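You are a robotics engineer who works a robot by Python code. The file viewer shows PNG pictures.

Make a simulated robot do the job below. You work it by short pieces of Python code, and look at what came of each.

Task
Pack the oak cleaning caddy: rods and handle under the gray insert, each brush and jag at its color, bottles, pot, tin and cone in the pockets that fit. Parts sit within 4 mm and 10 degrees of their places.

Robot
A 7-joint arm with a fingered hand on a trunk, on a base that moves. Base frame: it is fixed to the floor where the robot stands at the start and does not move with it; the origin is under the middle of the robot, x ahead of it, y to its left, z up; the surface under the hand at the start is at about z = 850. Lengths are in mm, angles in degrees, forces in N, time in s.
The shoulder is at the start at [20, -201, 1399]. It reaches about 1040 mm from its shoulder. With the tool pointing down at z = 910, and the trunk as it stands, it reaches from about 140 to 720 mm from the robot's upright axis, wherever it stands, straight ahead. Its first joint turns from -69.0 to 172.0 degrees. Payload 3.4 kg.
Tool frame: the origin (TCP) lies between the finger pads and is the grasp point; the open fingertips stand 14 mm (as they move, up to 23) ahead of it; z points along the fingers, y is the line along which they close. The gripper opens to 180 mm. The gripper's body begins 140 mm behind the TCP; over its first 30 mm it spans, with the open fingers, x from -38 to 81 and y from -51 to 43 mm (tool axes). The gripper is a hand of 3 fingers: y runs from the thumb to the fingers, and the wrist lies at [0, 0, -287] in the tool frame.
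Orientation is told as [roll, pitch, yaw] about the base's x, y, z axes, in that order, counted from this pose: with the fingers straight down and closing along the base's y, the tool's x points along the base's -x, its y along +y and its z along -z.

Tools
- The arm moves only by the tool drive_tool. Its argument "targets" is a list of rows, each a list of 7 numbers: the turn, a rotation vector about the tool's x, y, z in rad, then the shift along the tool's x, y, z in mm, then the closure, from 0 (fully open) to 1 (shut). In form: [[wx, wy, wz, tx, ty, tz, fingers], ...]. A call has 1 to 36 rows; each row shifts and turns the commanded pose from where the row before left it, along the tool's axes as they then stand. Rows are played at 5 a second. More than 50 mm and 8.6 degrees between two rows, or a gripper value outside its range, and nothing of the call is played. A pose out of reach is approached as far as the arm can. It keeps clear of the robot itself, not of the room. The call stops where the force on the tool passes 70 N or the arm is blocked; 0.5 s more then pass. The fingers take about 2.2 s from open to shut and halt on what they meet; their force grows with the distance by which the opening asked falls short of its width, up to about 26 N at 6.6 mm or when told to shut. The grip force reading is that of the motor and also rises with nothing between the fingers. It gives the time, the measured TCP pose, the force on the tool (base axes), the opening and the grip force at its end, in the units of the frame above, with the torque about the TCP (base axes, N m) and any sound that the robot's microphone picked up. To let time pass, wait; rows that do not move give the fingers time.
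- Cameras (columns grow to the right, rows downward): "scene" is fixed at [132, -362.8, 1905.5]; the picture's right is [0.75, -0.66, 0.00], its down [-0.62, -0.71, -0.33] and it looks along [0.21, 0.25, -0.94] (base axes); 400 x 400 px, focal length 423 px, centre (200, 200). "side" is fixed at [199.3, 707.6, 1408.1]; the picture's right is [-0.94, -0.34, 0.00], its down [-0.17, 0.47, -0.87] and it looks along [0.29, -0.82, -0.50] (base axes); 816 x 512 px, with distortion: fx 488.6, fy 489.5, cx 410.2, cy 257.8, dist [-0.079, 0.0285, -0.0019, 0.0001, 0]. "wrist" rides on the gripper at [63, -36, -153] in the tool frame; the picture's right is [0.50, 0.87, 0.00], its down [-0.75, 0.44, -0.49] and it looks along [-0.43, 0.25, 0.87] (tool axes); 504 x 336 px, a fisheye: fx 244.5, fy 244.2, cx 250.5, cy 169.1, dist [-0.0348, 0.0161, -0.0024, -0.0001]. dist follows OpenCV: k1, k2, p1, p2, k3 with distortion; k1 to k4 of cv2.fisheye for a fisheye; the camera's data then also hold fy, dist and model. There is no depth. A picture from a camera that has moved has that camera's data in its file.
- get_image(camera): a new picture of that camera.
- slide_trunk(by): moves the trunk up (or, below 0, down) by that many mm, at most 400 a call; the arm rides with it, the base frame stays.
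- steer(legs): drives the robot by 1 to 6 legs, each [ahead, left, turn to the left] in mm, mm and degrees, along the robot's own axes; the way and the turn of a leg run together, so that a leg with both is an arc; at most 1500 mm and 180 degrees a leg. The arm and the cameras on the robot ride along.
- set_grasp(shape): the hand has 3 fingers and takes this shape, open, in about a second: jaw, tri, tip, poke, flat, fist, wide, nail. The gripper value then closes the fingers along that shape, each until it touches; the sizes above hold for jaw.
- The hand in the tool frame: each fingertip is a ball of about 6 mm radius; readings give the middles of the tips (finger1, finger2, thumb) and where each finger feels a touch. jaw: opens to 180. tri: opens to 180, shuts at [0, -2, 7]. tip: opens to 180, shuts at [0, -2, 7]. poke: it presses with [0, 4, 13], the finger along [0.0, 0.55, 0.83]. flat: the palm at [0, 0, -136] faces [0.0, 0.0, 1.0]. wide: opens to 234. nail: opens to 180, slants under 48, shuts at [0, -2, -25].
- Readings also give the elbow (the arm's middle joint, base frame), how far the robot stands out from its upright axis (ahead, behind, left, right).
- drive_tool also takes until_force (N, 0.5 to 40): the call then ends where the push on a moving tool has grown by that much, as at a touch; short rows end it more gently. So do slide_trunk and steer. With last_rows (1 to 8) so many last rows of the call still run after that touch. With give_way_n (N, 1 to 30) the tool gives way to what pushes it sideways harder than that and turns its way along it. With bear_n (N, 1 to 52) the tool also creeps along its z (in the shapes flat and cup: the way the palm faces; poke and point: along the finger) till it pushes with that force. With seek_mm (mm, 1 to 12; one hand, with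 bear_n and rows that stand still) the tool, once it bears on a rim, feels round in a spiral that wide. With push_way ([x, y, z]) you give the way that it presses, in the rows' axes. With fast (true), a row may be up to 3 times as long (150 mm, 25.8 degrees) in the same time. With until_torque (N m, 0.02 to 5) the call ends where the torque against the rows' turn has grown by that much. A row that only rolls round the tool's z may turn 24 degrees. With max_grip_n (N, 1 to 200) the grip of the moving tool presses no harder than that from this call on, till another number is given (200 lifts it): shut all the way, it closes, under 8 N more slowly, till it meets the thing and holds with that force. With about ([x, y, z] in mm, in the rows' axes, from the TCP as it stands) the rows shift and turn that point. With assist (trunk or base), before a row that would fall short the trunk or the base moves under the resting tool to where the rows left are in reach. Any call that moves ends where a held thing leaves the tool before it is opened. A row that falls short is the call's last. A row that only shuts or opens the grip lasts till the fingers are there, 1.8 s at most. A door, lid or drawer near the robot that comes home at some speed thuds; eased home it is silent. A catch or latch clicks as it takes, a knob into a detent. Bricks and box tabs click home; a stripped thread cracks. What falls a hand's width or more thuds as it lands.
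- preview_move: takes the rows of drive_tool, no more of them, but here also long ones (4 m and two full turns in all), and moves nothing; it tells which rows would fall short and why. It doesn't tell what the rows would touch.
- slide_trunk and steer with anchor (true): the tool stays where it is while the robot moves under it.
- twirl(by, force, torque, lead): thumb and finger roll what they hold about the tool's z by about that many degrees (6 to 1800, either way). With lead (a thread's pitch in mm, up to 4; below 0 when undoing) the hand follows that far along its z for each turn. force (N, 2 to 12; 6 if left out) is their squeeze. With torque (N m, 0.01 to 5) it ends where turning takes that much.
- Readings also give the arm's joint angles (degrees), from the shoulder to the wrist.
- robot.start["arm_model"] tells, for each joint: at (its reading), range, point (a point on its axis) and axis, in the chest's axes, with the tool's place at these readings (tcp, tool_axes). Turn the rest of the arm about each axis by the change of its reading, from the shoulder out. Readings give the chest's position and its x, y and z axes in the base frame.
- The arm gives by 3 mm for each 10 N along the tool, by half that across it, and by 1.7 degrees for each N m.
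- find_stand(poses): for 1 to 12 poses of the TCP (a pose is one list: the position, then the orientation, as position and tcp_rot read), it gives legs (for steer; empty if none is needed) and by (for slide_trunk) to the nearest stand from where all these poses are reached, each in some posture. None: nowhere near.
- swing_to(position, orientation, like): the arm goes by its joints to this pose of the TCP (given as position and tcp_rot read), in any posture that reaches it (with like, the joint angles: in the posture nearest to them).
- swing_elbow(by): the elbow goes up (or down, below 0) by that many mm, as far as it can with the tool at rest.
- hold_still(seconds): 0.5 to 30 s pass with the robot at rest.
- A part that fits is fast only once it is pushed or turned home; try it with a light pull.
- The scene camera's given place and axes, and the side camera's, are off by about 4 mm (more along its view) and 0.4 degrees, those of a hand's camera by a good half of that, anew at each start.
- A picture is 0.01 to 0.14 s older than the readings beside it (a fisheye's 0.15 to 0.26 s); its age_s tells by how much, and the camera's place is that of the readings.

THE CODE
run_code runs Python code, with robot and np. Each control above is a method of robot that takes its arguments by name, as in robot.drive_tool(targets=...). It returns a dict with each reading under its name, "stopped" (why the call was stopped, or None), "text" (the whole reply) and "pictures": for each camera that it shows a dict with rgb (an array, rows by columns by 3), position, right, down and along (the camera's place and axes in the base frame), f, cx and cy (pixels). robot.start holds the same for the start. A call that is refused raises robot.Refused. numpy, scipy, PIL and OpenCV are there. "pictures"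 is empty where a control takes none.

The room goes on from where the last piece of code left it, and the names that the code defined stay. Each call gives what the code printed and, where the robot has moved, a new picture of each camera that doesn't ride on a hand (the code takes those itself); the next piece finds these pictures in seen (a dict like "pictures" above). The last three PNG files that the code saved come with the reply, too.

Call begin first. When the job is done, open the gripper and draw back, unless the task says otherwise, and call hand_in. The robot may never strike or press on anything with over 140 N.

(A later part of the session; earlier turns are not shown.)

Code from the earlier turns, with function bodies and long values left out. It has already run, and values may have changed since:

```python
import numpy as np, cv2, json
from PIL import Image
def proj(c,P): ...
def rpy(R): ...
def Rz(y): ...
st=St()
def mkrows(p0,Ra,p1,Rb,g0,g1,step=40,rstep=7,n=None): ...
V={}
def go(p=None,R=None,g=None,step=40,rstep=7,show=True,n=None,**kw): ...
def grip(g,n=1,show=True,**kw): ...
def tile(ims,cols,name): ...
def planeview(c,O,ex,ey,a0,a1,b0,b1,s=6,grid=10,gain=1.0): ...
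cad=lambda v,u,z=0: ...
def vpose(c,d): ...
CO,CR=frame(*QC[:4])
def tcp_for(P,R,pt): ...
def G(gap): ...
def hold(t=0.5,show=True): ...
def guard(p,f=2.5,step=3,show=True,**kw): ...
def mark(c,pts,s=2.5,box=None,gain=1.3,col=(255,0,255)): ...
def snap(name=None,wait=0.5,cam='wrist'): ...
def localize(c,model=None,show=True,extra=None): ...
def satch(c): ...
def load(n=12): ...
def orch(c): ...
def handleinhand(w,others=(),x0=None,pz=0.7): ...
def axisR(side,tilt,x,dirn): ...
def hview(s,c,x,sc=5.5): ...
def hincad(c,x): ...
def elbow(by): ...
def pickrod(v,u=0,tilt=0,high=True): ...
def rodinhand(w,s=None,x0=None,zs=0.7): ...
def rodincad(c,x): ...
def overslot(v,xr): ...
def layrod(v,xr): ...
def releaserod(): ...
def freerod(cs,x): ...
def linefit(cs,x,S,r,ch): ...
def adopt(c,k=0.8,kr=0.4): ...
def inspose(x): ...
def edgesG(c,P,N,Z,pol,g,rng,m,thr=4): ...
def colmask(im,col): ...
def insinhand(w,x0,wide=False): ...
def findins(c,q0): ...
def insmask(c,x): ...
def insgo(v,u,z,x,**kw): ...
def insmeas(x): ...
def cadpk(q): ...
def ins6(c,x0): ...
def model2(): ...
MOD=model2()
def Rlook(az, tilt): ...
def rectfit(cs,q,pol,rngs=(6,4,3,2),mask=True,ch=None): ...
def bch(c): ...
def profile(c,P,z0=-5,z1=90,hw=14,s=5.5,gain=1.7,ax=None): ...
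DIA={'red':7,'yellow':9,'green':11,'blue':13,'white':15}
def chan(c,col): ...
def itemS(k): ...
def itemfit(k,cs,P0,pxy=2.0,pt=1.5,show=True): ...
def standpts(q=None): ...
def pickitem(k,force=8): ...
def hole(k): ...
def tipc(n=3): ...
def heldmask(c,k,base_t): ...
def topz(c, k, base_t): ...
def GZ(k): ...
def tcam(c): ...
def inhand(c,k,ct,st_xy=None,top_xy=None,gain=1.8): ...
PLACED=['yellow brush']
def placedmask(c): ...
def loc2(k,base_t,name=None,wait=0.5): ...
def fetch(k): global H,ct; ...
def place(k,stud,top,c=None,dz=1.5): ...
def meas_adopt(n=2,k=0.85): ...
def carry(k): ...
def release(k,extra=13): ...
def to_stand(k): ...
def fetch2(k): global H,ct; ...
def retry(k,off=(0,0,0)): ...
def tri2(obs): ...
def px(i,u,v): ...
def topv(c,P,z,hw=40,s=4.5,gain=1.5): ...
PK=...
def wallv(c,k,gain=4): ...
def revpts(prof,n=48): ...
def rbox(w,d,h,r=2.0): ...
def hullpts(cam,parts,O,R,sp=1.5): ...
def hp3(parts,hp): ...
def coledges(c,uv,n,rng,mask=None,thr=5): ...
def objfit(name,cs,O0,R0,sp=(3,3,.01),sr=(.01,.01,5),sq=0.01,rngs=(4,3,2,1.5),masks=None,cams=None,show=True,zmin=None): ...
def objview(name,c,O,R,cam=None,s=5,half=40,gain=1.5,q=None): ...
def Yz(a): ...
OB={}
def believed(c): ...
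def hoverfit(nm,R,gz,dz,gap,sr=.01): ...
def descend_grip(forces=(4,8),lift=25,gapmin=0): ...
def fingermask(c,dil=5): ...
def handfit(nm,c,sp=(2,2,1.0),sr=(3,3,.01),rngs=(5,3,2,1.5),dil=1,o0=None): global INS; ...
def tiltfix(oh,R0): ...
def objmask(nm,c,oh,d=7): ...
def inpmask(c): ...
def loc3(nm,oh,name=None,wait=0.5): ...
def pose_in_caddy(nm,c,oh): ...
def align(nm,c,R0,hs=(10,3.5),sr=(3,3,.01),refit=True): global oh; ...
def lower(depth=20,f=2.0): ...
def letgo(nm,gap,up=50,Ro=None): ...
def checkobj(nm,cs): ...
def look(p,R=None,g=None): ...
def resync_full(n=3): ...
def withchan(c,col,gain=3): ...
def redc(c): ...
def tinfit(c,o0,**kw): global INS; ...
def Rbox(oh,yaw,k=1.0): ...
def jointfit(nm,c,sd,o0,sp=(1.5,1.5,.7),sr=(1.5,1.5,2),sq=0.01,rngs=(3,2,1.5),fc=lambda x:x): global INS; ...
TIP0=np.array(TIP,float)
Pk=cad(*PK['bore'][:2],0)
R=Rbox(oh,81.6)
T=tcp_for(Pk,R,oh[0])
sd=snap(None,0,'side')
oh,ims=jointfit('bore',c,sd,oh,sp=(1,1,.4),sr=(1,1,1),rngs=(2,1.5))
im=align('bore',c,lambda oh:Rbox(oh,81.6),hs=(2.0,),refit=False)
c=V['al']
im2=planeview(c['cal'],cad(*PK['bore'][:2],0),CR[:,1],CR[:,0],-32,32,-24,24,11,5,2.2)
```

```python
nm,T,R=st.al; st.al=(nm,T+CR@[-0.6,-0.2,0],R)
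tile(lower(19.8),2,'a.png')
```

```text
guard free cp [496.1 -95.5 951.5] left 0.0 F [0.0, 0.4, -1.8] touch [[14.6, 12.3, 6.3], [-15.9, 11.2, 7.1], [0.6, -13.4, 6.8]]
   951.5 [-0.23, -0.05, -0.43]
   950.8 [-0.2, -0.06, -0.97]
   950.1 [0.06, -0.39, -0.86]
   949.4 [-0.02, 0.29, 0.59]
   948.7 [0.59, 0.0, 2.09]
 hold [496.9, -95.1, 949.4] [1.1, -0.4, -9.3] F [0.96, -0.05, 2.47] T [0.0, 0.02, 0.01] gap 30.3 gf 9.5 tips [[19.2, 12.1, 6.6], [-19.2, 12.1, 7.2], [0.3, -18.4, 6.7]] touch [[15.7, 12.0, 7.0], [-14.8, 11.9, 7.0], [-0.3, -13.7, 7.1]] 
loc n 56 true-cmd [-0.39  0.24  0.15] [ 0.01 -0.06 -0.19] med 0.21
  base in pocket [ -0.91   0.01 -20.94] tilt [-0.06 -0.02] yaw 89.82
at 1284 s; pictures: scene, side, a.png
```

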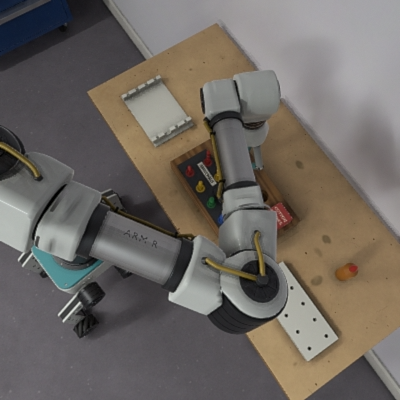

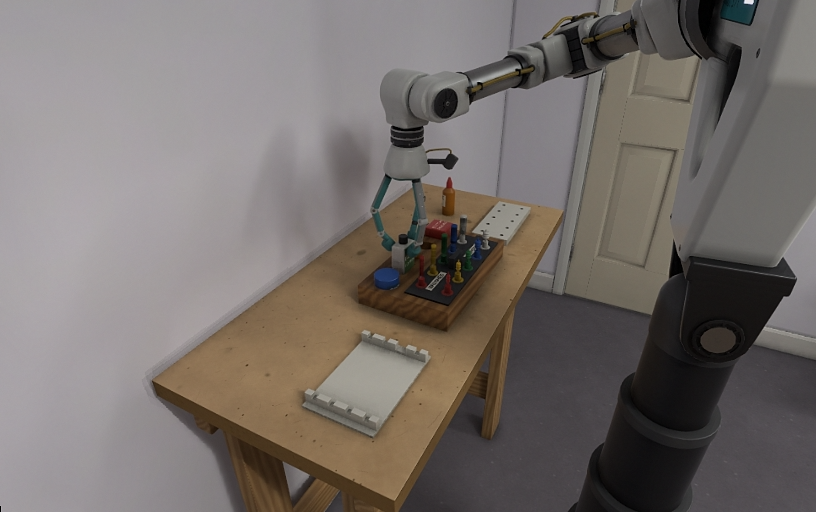

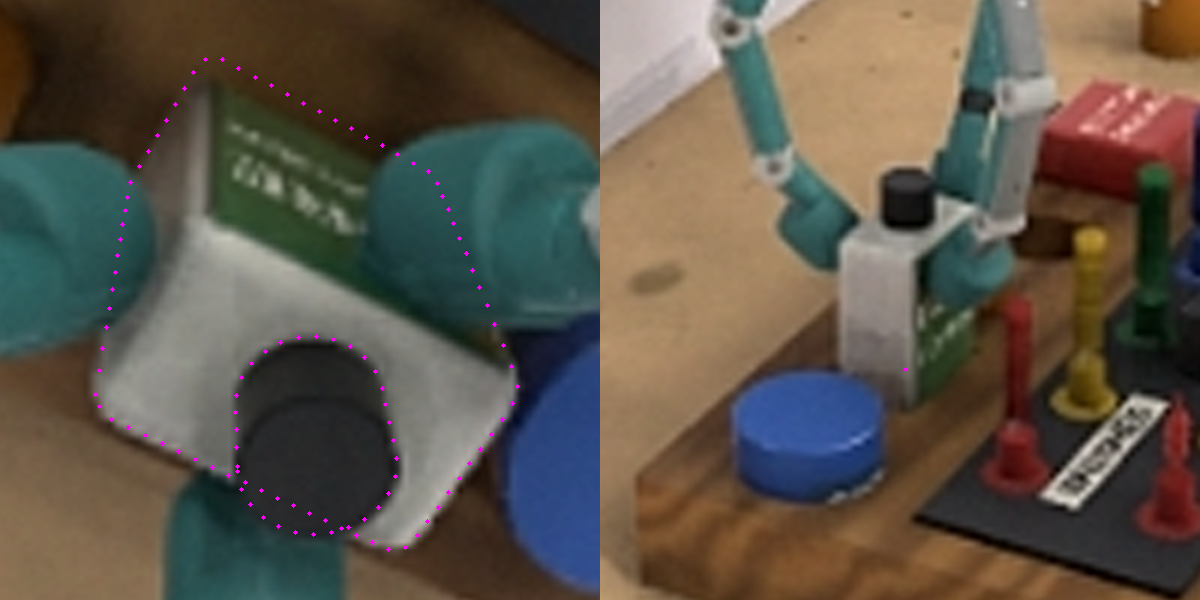

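```python
go(st.cp+[0,0,1.3],show=False)
grip(G(41),2,show=False); hold()
go(st.cp+[0,0,4],g=G(45),n=2,show=False); hold()
letgo('bore',52,50,Yz(81.6))
go(st.cp+[0,0,30],show=False)
ca=look([480,-130,1035],Rz(-38),G(100)); cb=look([520,-200,1035],Rz(-110)); adopt(cb,0.9,0.6)
ims=checkobj('bore',[ca,cb])
O,Ro=OB['oil']
for yaw in(-98.4,-140,-178):
  for z in(1030,914):
    print(yaw,z,robot.preview_move(targets=mkrows(st.cp,st.cR,np.r_[O[:2],z],Rz(yaw),st.g,st.g))['text'][:150])
tile(ims,2,'a.png')
```

```text
hold [494.3, -95.2, 947.9] [1.1, -0.4, -9.3] F [-0.08, 0.22, -0.05] T [0.03, 0.02, -0.02] gap 41.5 gf 0.0 tips [[23.0, 14.4, 7.5], [-22.7, 13.7, 8.1], [-1.0, -25.9, 7.2]] touch None 
 hold [496.6, -95.4, 953.1] [1.1, -0.4, -9.3] F [0.0, 0.34, 0.08] T [-0.05, 0.03, 0.01] gap 46.4 gf 0.1 tips [[25.1, 14.9, 6.6], [-25.1, 14.0, 6.7], [0.5, -29.1, 6.8]] touch None 
 hold [496.6, -95.4, 953.0] [1.1, -0.4, -9.3] F [-0.12, 0.29, 0.11] T [-0.06, -0.03, 0.03] gap 52.4 gf 0.2 tips [[27.1, 15.9, 7.6], [-27.6, 16.7, 6.5], [0.1, -32.3, 7.1]] touch None 
 guard free cp [ 496.1  -95.5 1004. ] left 0.0 F [-1.1, 0.1, 0.7] touch None
loc n 14 true-cmd [-0.55  0.23 -0.97] [ 0.05 -0.15  0.11] med 0.16
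loc n 18 true-cmd [ 0.39 -0.13 -0.86] [-0.01 -0.14  0.21] med 0.26
bore base [  0.99  -0.05 -19.96] tilt [-1.06  0.4 ] yaw 89.29
-98.4 1030 every row is in reach
fingertips at the last pose, as now bent (base frame): [[541.0, -419.0, 1023.0], [527.0, -515.0, 1023.0], [451.0, -455.0, 1023.0
-98.4 914 every row is in reach
fingertips at the last pose, as now bent (base frame): [[542.0, -419.0, 907.0], [527.0, -515.0, 907.0], [451.0, -455.0, 907.0]]
-140 1030 every row is in reach
fingertips at the last pose, as now bent (base frame): [[562.0, -453.0, 1023.0], [488.0, -515.0, 1023.0], [470.0, -420.0, 1023.0
-140 914 every row is in reach
fingertips at the last pose, as now bent (base frame): [[562.0, -453.0, 907.0], [488.0, -516.0, 907.0], [471.0, -420.0, 907.0]]
-178 1030 every row is in reach
fingertips at the last pose, as now bent (base frame): [[556.0, -490.0, 1023.0], [459.0, -493.0, 1023.0], [505.0, -407.0, 1023.0
-178 914 every row is in reach
fingertips at the last pose, as now bent (base frame): [[557.0, -490.0, 907.0], [460.0, -493.0, 907.0], [505.0, -408.0, 907.0]]
at 1297 s; pictures: scene, side, a.png
```

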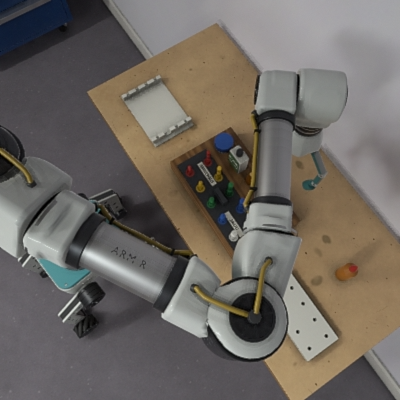

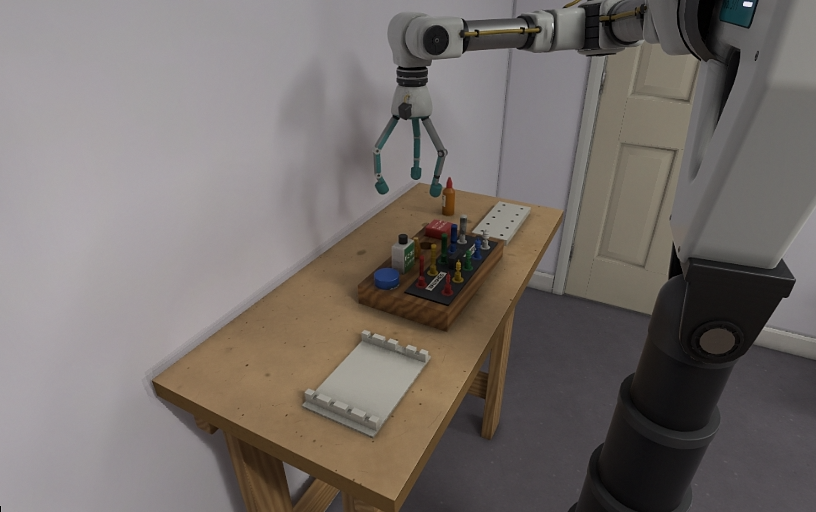

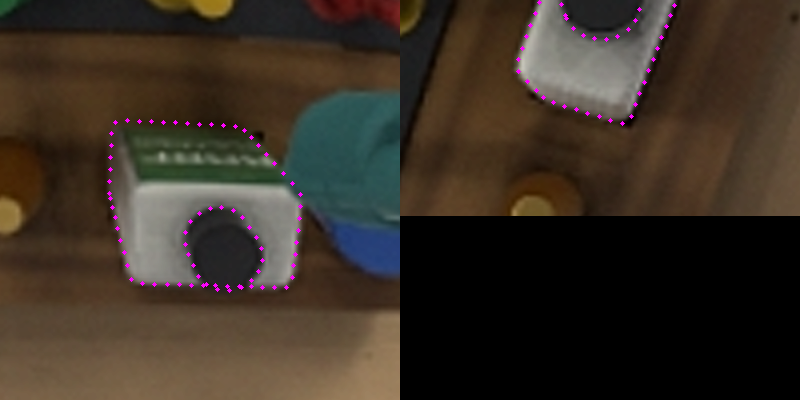

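```python
go([510,-330,1035],Rz(-170),g=G(52),show=False); go([507,-464,1010],show=False)
ims=hoverfit('oil',Rz(-170),55,58,52); print(st.r['joint angles'],st.r['elbow'])
tile(ims,2,'a.png')
```

```text
oil O [ 507.51 -463.14  850.  ] dR [ 0. -0.  0.] yaw 0.0 q [ 16.53  65.66  76.39   7.67 105.05] [108] med 0.51
shift [0.1  0.74 0.  ]
[56.6, 76.8, -69.3, 80.3, 84.3, -76.8, 82.9] [155.6, -374.4, 1344.8]
at 1304 s; pictures: scene, side, a.png
```

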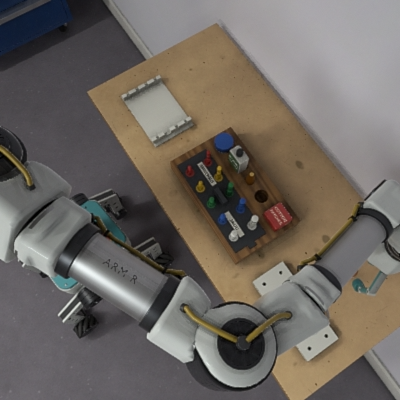

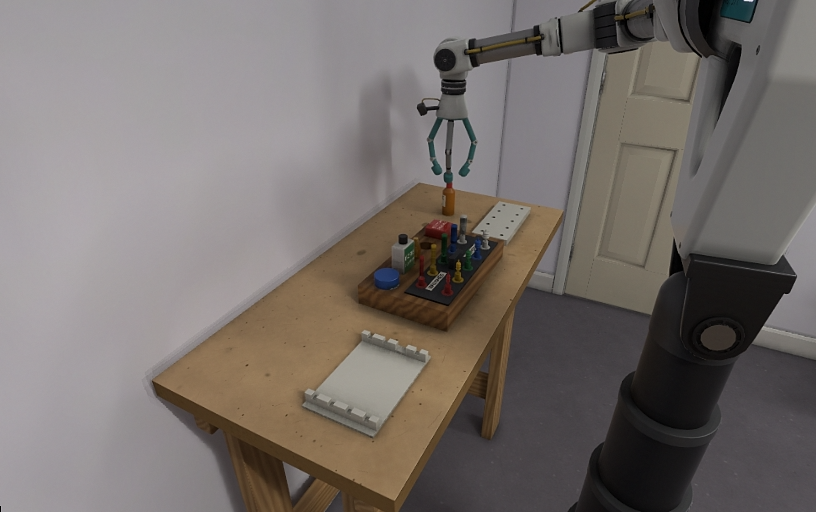

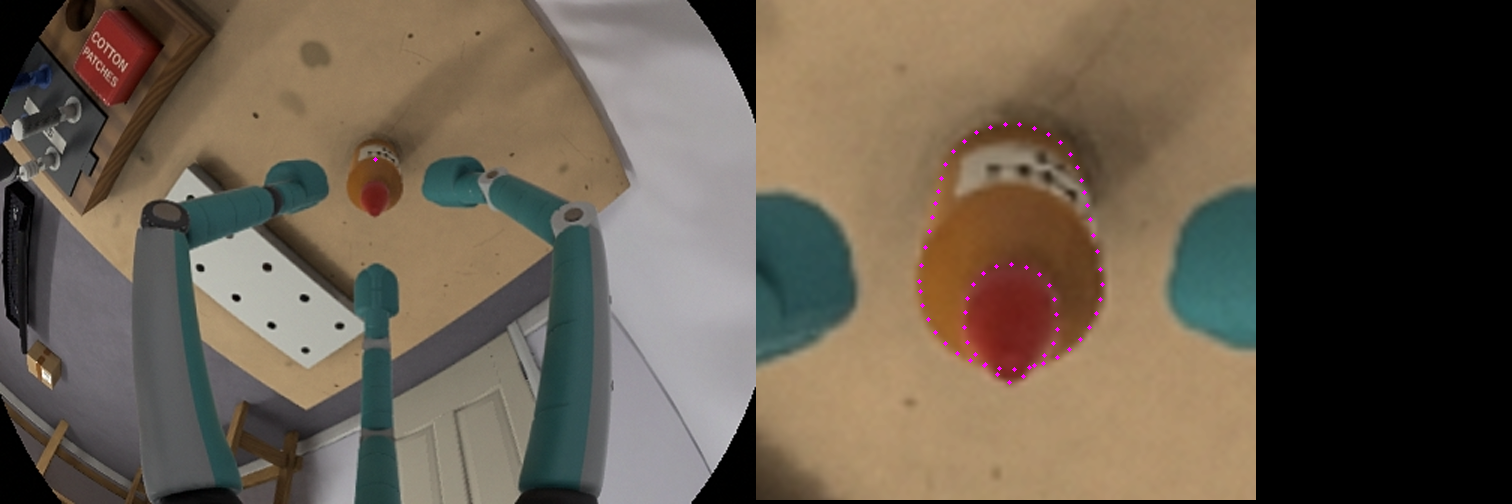

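```python
ims=descend_grip((3,6,10))
guard(st.cp+[0,0,6],5,2); load(3); hold()
c=snap('ih',0); sd=snap(None,0,'side'); c['lp'],c['lR']=vpose(c,np.zeros(6)); ct=tipc(2)
oh,im2=jointfit('oil',c,sd,st.oh,sp=(2,2,.7),sr=(2,2,.01),rngs=(4,3,2,1.5))
tile(im2,2,'b.png')
```

```text
guard free cp [ 507.5 -463.1  918. ] left 0.0 F [-0.2, -0.4, -0.5] touch None
meas-cmd [ 1.  -1.8  0.5]
 guard free cp [ 507.5 -463.1  912. ] left 0.0 F [0.0, 0.0, -0.4] touch None
 hold [507.6, -465.1, 912.8] [-0.1, 0.1, -170.0] F [-0.04, 0.19, -0.03] T [-0.01, -0.04, -0.01] gap 29.4 gf 2.9 tips [[18.5, 11.1, 7.2], [-19.3, 11.2, 6.7], [0.1, -21.8, 6.9]] touch [[13.9, 9.1, 6.6], [-15.3, 8.6, 6.2], [-0.2, -15.9, 7.0]] 
 hold [507.6, -465.1, 912.6] [-0.1, 0.1, -170.0] F [-0.08, 0.01, -0.08] T [0.0, -0.02, -0.01] gap 28.7 gf 5.8 tips [[18.5, 11.1, 7.2], [-17.6, 10.1, 6.8], [0.4, -20.3, 6.9]] touch [[13.7, 8.8, 7.3], [-14.7, 9.4, 6.6], [0.4, -15.9, 7.7]] 
 hold [507.6, -465.2, 912.6] [-0.1, 0.1, -170.0] F [-0.01, -0.26, 0.0] T [0.02, -0.02, 0.02] gap 28.6 gf 10.2 tips [[18.5, 11.1, 7.2], [-17.6, 10.9, 6.9], [0.4, -20.3, 6.9]] touch [[13.4, 8.5, 6.5], [-15.3, 8.7, 7.2], [-0.1, -16.3, 6.8]] 
 guard free cp [ 507.5 -463.1  918. ] left 0.0 F [-1.1, 0.3, -1.0] touch [[14.5, 9.0, 7.3], [-15.3, 8.7, 7.0], [-0.3, -16.3, 7.1]]
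 load F [-0.23  0.07 -0.88] T [ 0.003 -0.003  0.003] +- [0.005 0.007 0.017]
 hold [508.6, -465.1, 918.1] [-0.1, 0.1, -170.0] F [-0.07, -0.14, -0.63] T [0.0, -0.02, -0.02] gap 28.6 gf 9.9 tips [[18.5, 11.1, 7.2], [-17.6, 10.9, 6.9], [0.4, -20.3, 6.9]] touch [[13.7, 9.8, 7.3], [-15.1, 9.1, 6.6], [0.3, -15.8, 6.8]] 
 tips [[18.5, 11.1, 7.2], [-17.6, 10.9, 6.9], [0.4, -20.3, 6.9]] centre [0.51 0.55] r 20.85
oil O [ 0.44  0.61 61.66] dR [0.92 1.46 0.  ] yaw 10.01 q [ 16.53  65.66  76.39   7.67 105.05] [129, 47] med 0.33
oil in hand O [ 0.44  0.61 61.66] axis [-1.41  0.87] x-dir 10.01
at 1320 s; pictures: scene, side, b.png
```

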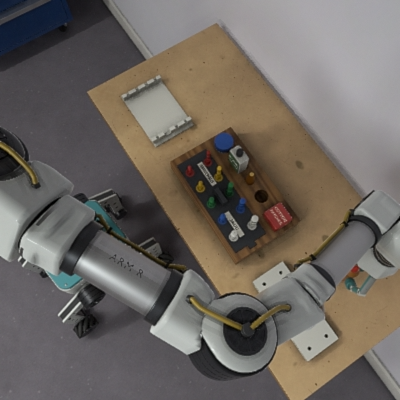

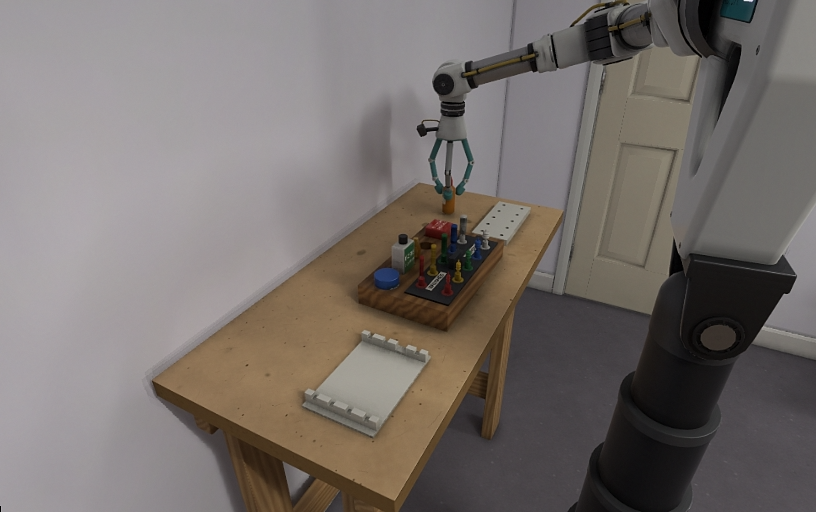

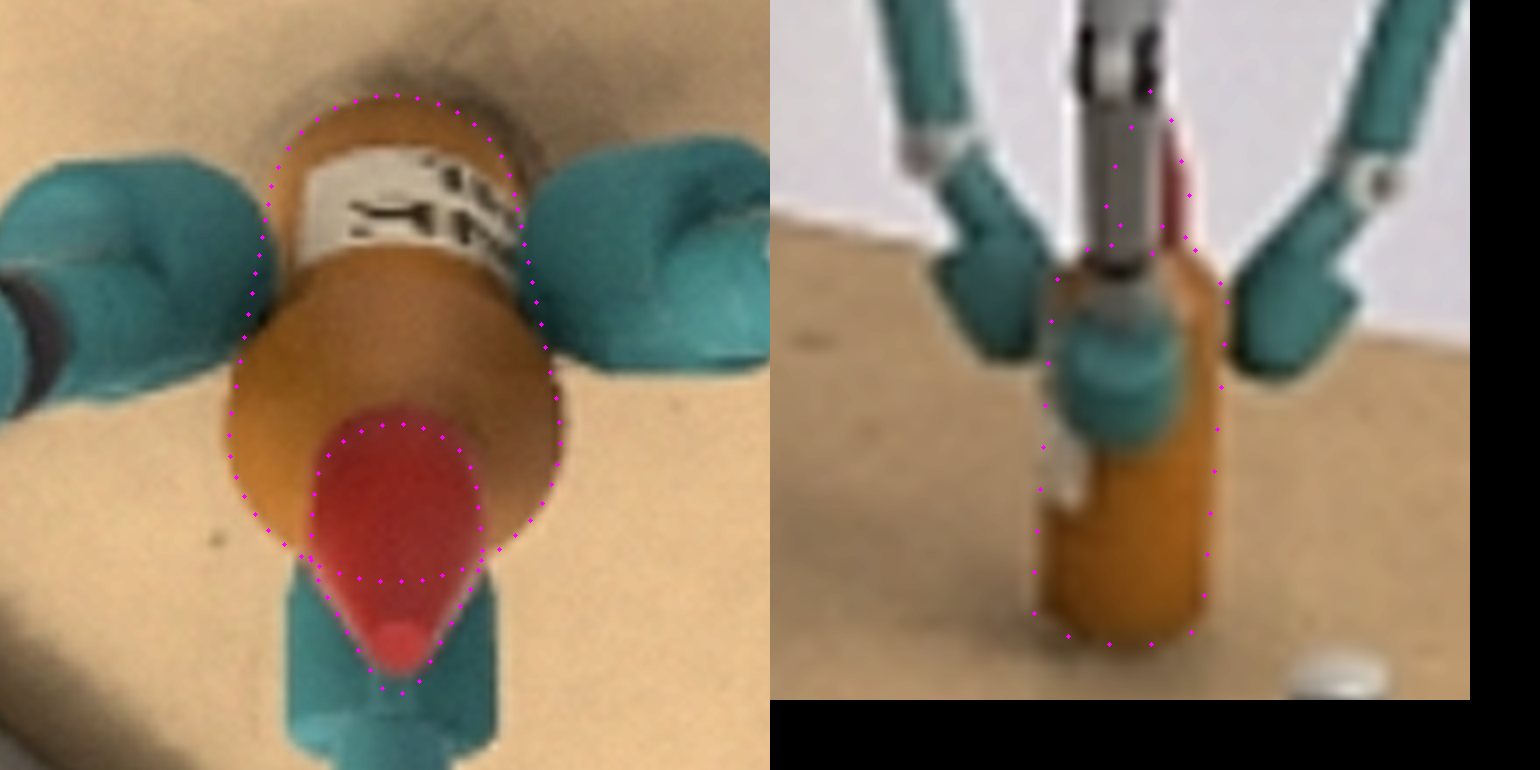

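```python
oh=(np.array([.5,.55,62.3]),Yz(10)@np.diag([1,-1,-1.]))
go(st.cp+[0,0,40],step=10,show=False); go([515,-440,1020],step=18,show=False)
Pk=cad(*PK['oil'][:2],0); R=tiltfix(oh,Rz(-38.4)); T=tcp_for(Pk,R,oh[0])
go([525,-330,1020],Rz(-100),step=20,rstep=5,show=False); go([515,-215,1020],R,step=20,rstep=5,show=False); go([T[0],T[1],1015],step=15,show=False); go(T+[0,0,25],step=10)
c=loc3('oil',oh,'ih2'); sd=snap(None,0,'side')
oh,ims=jointfit('oil',c,sd,oh,sp=(1,1,.7),sr=(1,1,.01),rngs=(3,2,1.5,1.5),sq=.3); pose_in_caddy('oil',c,oh)
tile(ims,2,'a.png'); Image.fromarray(mark(c,MOD[0],2.5,gain=1.6)).save('b.png')
```

```text
t 1331.7 p [482.4, -192.1, 982.0] rot [0.0, 0.1, -38.4] res [-0.4  0.2  0.1  0.1  0.1 -0. ] F [-0.2, 1.4, -0.4] gap 27.9 gf 10.4  {'touch': [[14.7, 9.9, 6.8], [-14.5, 9.5, 8.0], [-0.5, -16.1, 7.6]]}
loc n 23 true-cmd [-0.54 -0.42  0.05] [0.   0.06 0.04] med 0.33
oil O [ 0.39  0.96 61.21] dR [ 0.22  0.2  -0.  ] yaw 10.0 q [ 16.77  65.81  76.27   7.87 105.16] [134, 55] med 0.26
oil in hand O [ 0.39  0.96 61.21] axis [-0.2   0.22] x-dir 10.0
  base in pocket [-0.23 -0.21 26.14] tilt [0.34 0.1 ] yaw 140.05
at 1332 s; pictures: scene, side, a.png, b.png
```

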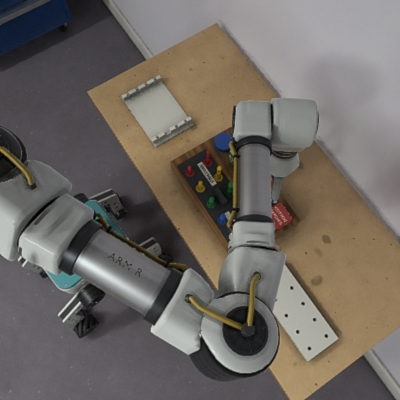

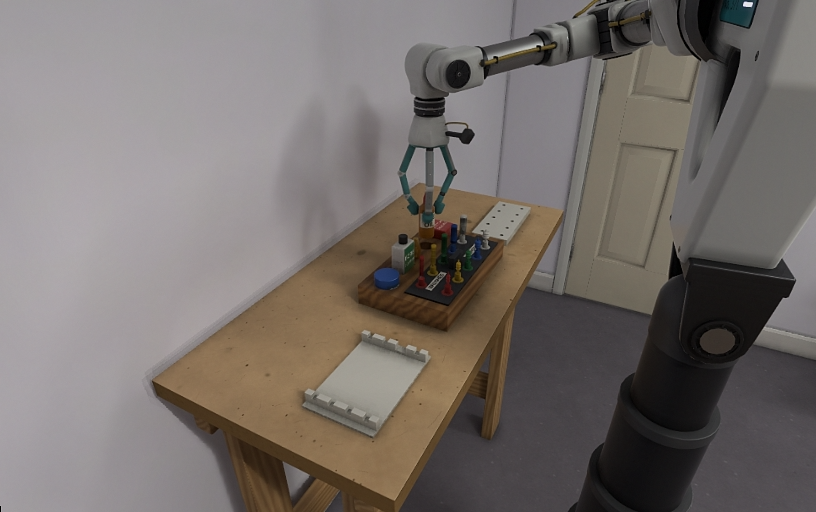

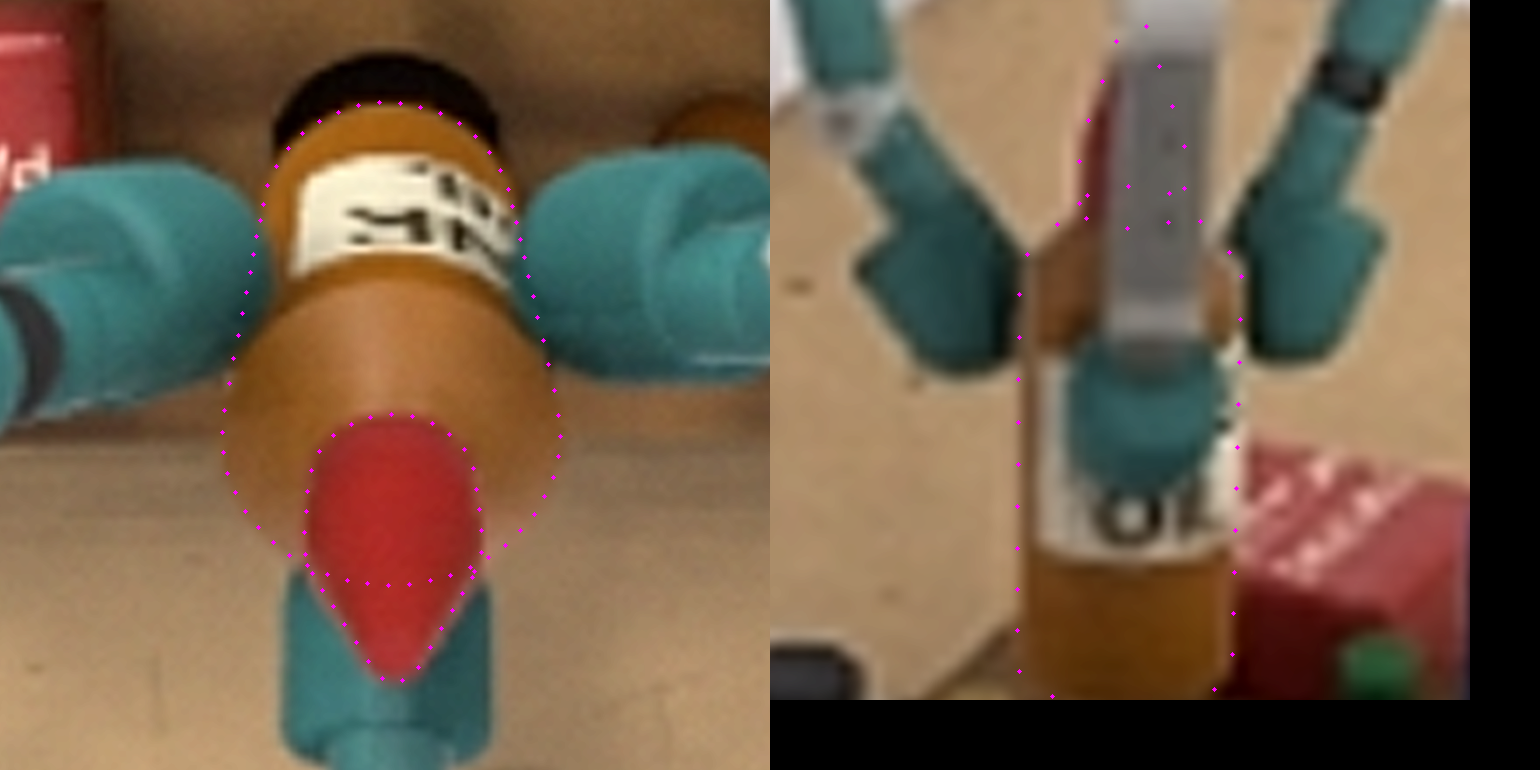

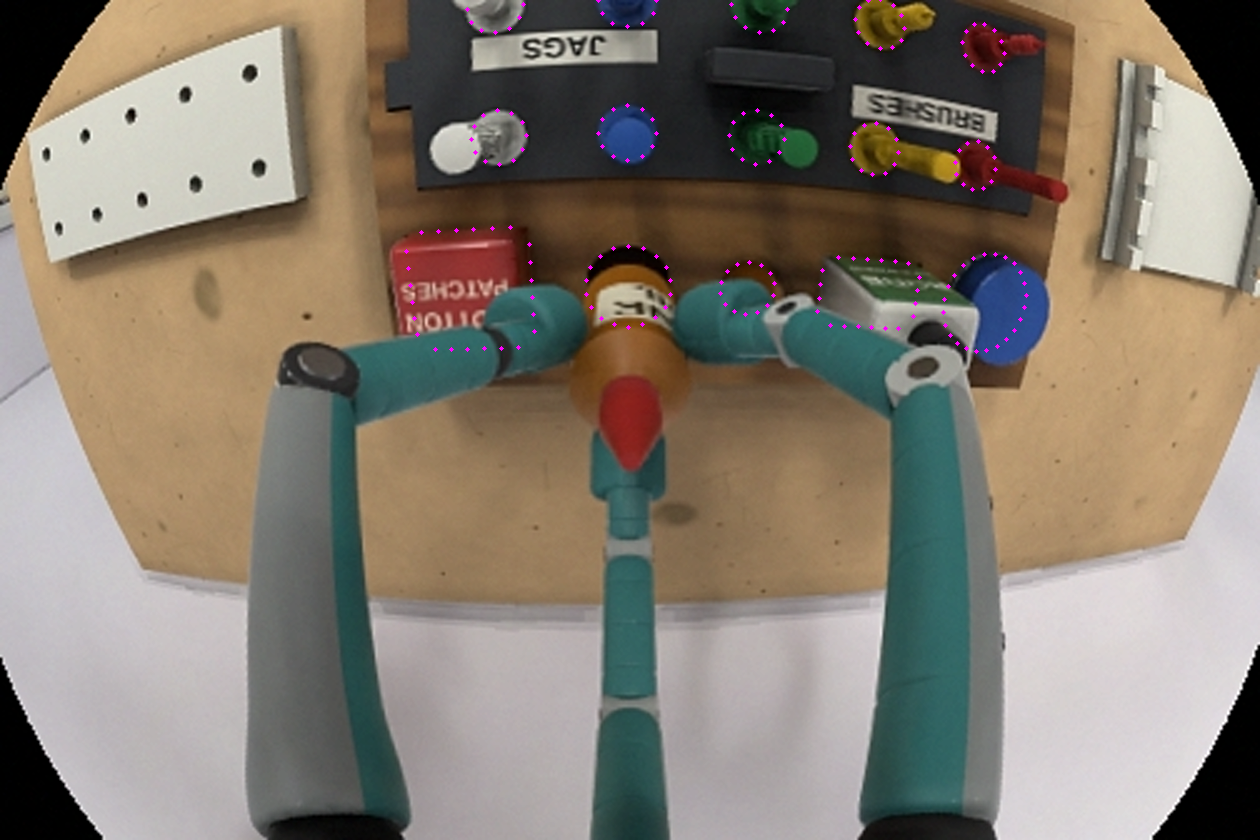

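```python
def pieceparts(k):
    col,ty=k.split(); r=DIA[col]/2
    return [revpts([(1,5.5),(15,5.5)],24),revpts([(22,r),(61.5,r)] if ty=='brush' else [(22,r),(37,r),(46,.7)],24)]
def placedmask(c):
    m=np.zeros(c['rgb'].shape[:2],np.uint8)
    for kk in PLACED:
        for Pt in pieceparts(kk):
            uv=proj(c['cal'],Pt+hole(kk))
            if np.abs(uv).max()<2000: cv2.fillConvexPoly(m,cv2.convexHull(uv.round().astype(np.int32)),1)
    return cv2.dilate(m,np.ones((5,5),np.uint8))
c=V['ih2']; localize(c,MOD,extra=objmask('oil',c,oh)|placedmask(c)|inpmask(c))
im=align('oil',c,Rz(-38.4),hs=(9,2.5),refit=False)
c=V['al']
im2=planeview(c['cal'],cad(*PK['oil'][:2],0),CR[:,1],CR[:,0],-26,26,-24,24,11,5,2.2)
tile([im,im2],2,'a.png')
```

```text
loc n 62 true-cmd [-0.47 -0.46  0.09] [-0.    0.06  0.01] med 0.23
loc n 47 true-cmd [ 0.14 -0.24 -0.53] [-0.14  0.   -0.02] med 0.26
  base in pocket [ 0.2  -0.36  8.47] tilt [-0.02  0.14] yaw 139.99
loc n 51 true-cmd [-0.35  0.06 -0.07] [-0.11  0.   -0.  ] med 0.2
  base in pocket [-0.34 -0.11  2.43] tilt [-0.01  0.11] yaw 140.01
at 1335 s; pictures: scene, side, a.png
```

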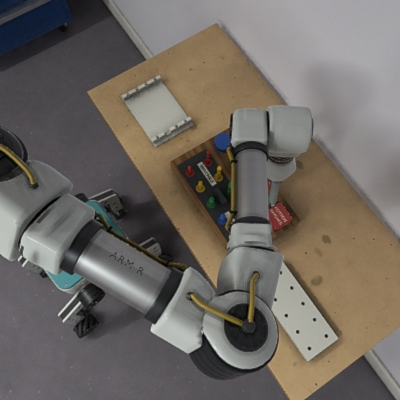

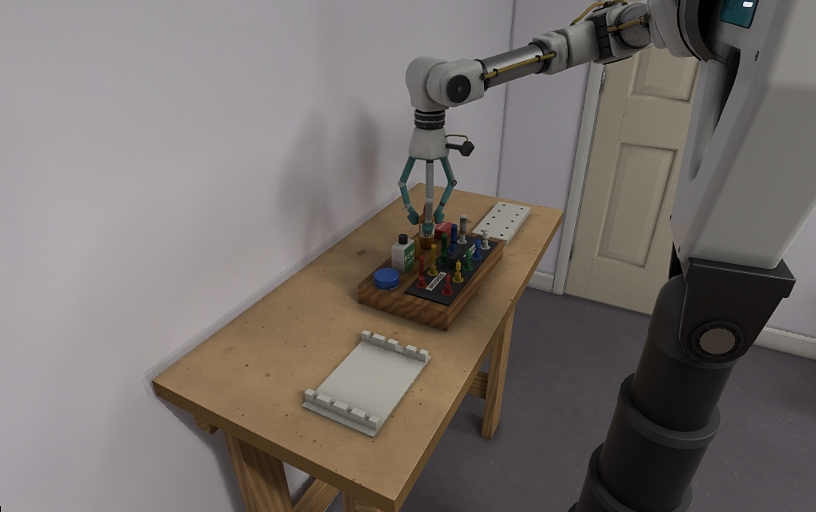

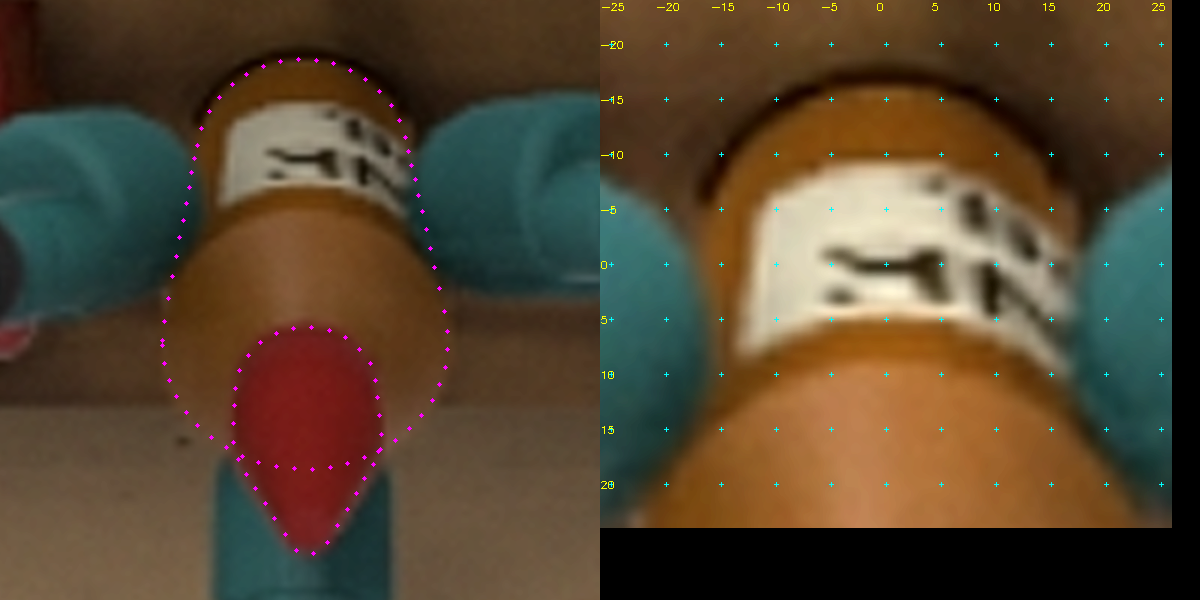

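```python
tile(lower(19.8),2,'a.png')
```

```text
guard free cp [ 482.1 -192.6  937.5] left 0.0 F [0.0, 0.0, -0.7] touch [[14.0, 10.4, 6.7], [-14.6, 9.9, 7.1], [0.0, -15.8, 7.2]]
   937.5 [-0.11, -0.36, -0.5]
   936.8 [-0.21, -0.08, -0.62]
   936.1 [-0.02, 0.06, -0.73]
   935.4 [-0.39, -0.11, 2.78]
 hold [481.7, -190.6, 936.3] [0.1, -0.3, -38.4] F [-0.19, -0.58, 2.31] T [0.0, 0.0, 0.02] gap 27.9 gf 10.3 tips [[18.5, 11.1, 7.2], [-17.6, 10.9, 6.9], [0.4, -19.8, 7.3]] touch [[14.5, 10.7, 6.8], [-15.5, 9.5, 7.1], [-0.1, -15.9, 6.2]] 
loc n 46 true-cmd [-0.41  0.17  0.26] [-0.13 -0.02 -0.  ] med 0.25
  base in pocket [ -0.39  -0.03 -20.14] tilt [-0.03  0.12] yaw 140.01
at 1343 s; pictures: scene, side, a.png
```

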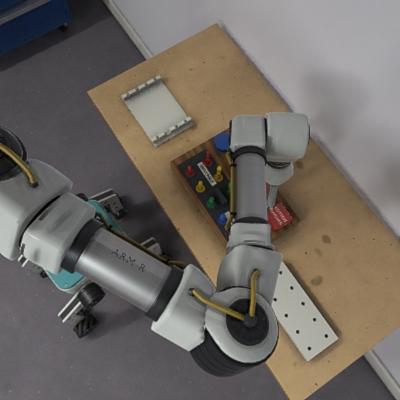

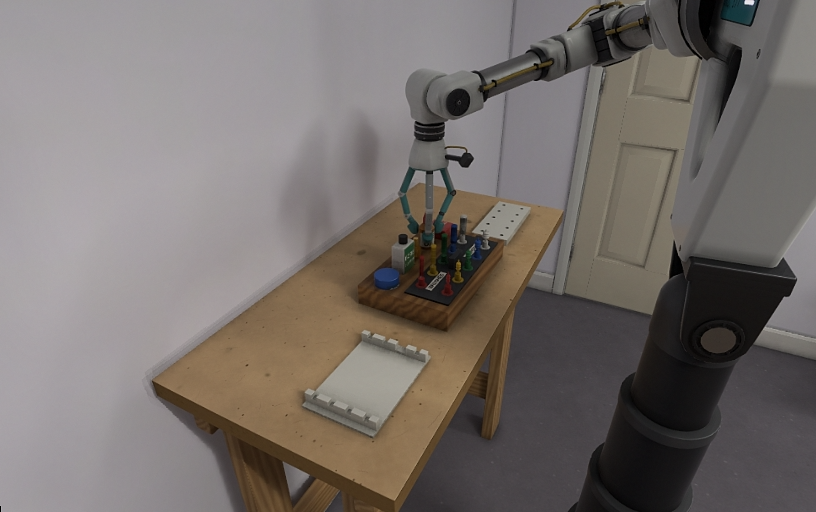

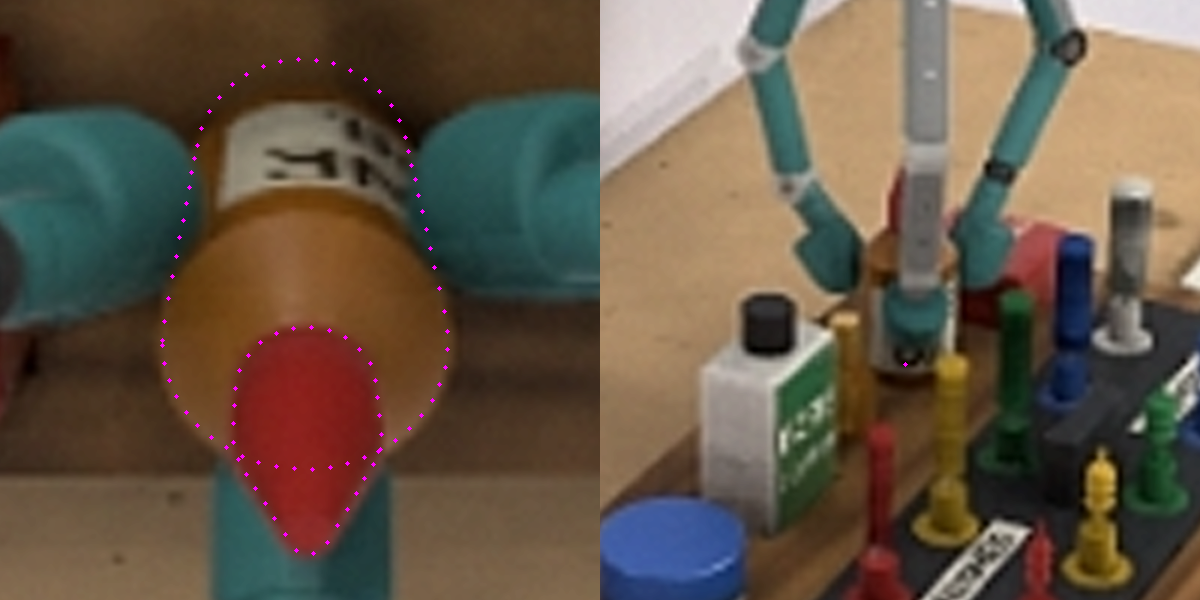

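```python
go(st.cp+[0,0,1.0],show=False)
letgo('oil',48,80)
go(st.cp+[0,0,25],show=False)
FV=[]
go([450,-190,1045],g=0.0,show=False)
for p,y in[((410,-190,1035),-38.4),((420,-60,1035),-38.4),((450,20,1035),-98.4),((470,-130,1035),-98.4),((500,-90,1035),-160),((470,-230,1035),-160),((440,-270,1035),30)]:
    if y==30: go([460,-250,1045],Rz(-65),show=False)
    FV.append(look(p,Rz(y))); adopt(FV[-1],0.6,0.3)
tile([mark(c,[[0,0,0]],1.8,gain=1.5) for c in FV[:6]],2,'a.png')
```

```text
hold [481.3, -190.3, 936.9] [0.1, -0.3, -38.4] F [-0.29, 0.22, 0.37] T [0.01, -0.02, -0.01] gap 46.9 gf 0.0 tips [[26.1, 14.7, 8.4], [-26.4, 15.0, 7.2], [0.0, -30.4, 6.6]] touch None 
 guard free cp [ 482.1 -192.6 1016.4] left 0.0 F [0.4, -0.3, -0.2] touch None
loc n 53 true-cmd [0.4  0.17 1.13] [ 0.12 -0.12 -0.04] med 0.24
loc n 52 true-cmd [-0.67  1.45  1.01] [ 0.1  -0.09 -0.01] med 0.25
loc n 39 true-cmd [-0.67 -0.89 -0.51] [-0.05  0.13  0.02] med 0.26
loc n 55 true-cmd [ 0.99  0.68 -1.09] [ 0.06 -0.15  0.09] med 0.35
loc n 57 true-cmd [-0.33 -0.5   0.02] [-0.08  0.09  0.04] med 0.31
loc n 57 true-cmd [-1.11 -0.83  0.83] [0.05 0.1  0.13] med 0.2
loc n 32 true-cmd [ 0.37  0.09 -0.37] [-0.09 -0.2  -0.06] med 0.13
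at 1371 s; pictures: scene, side, a.png
```

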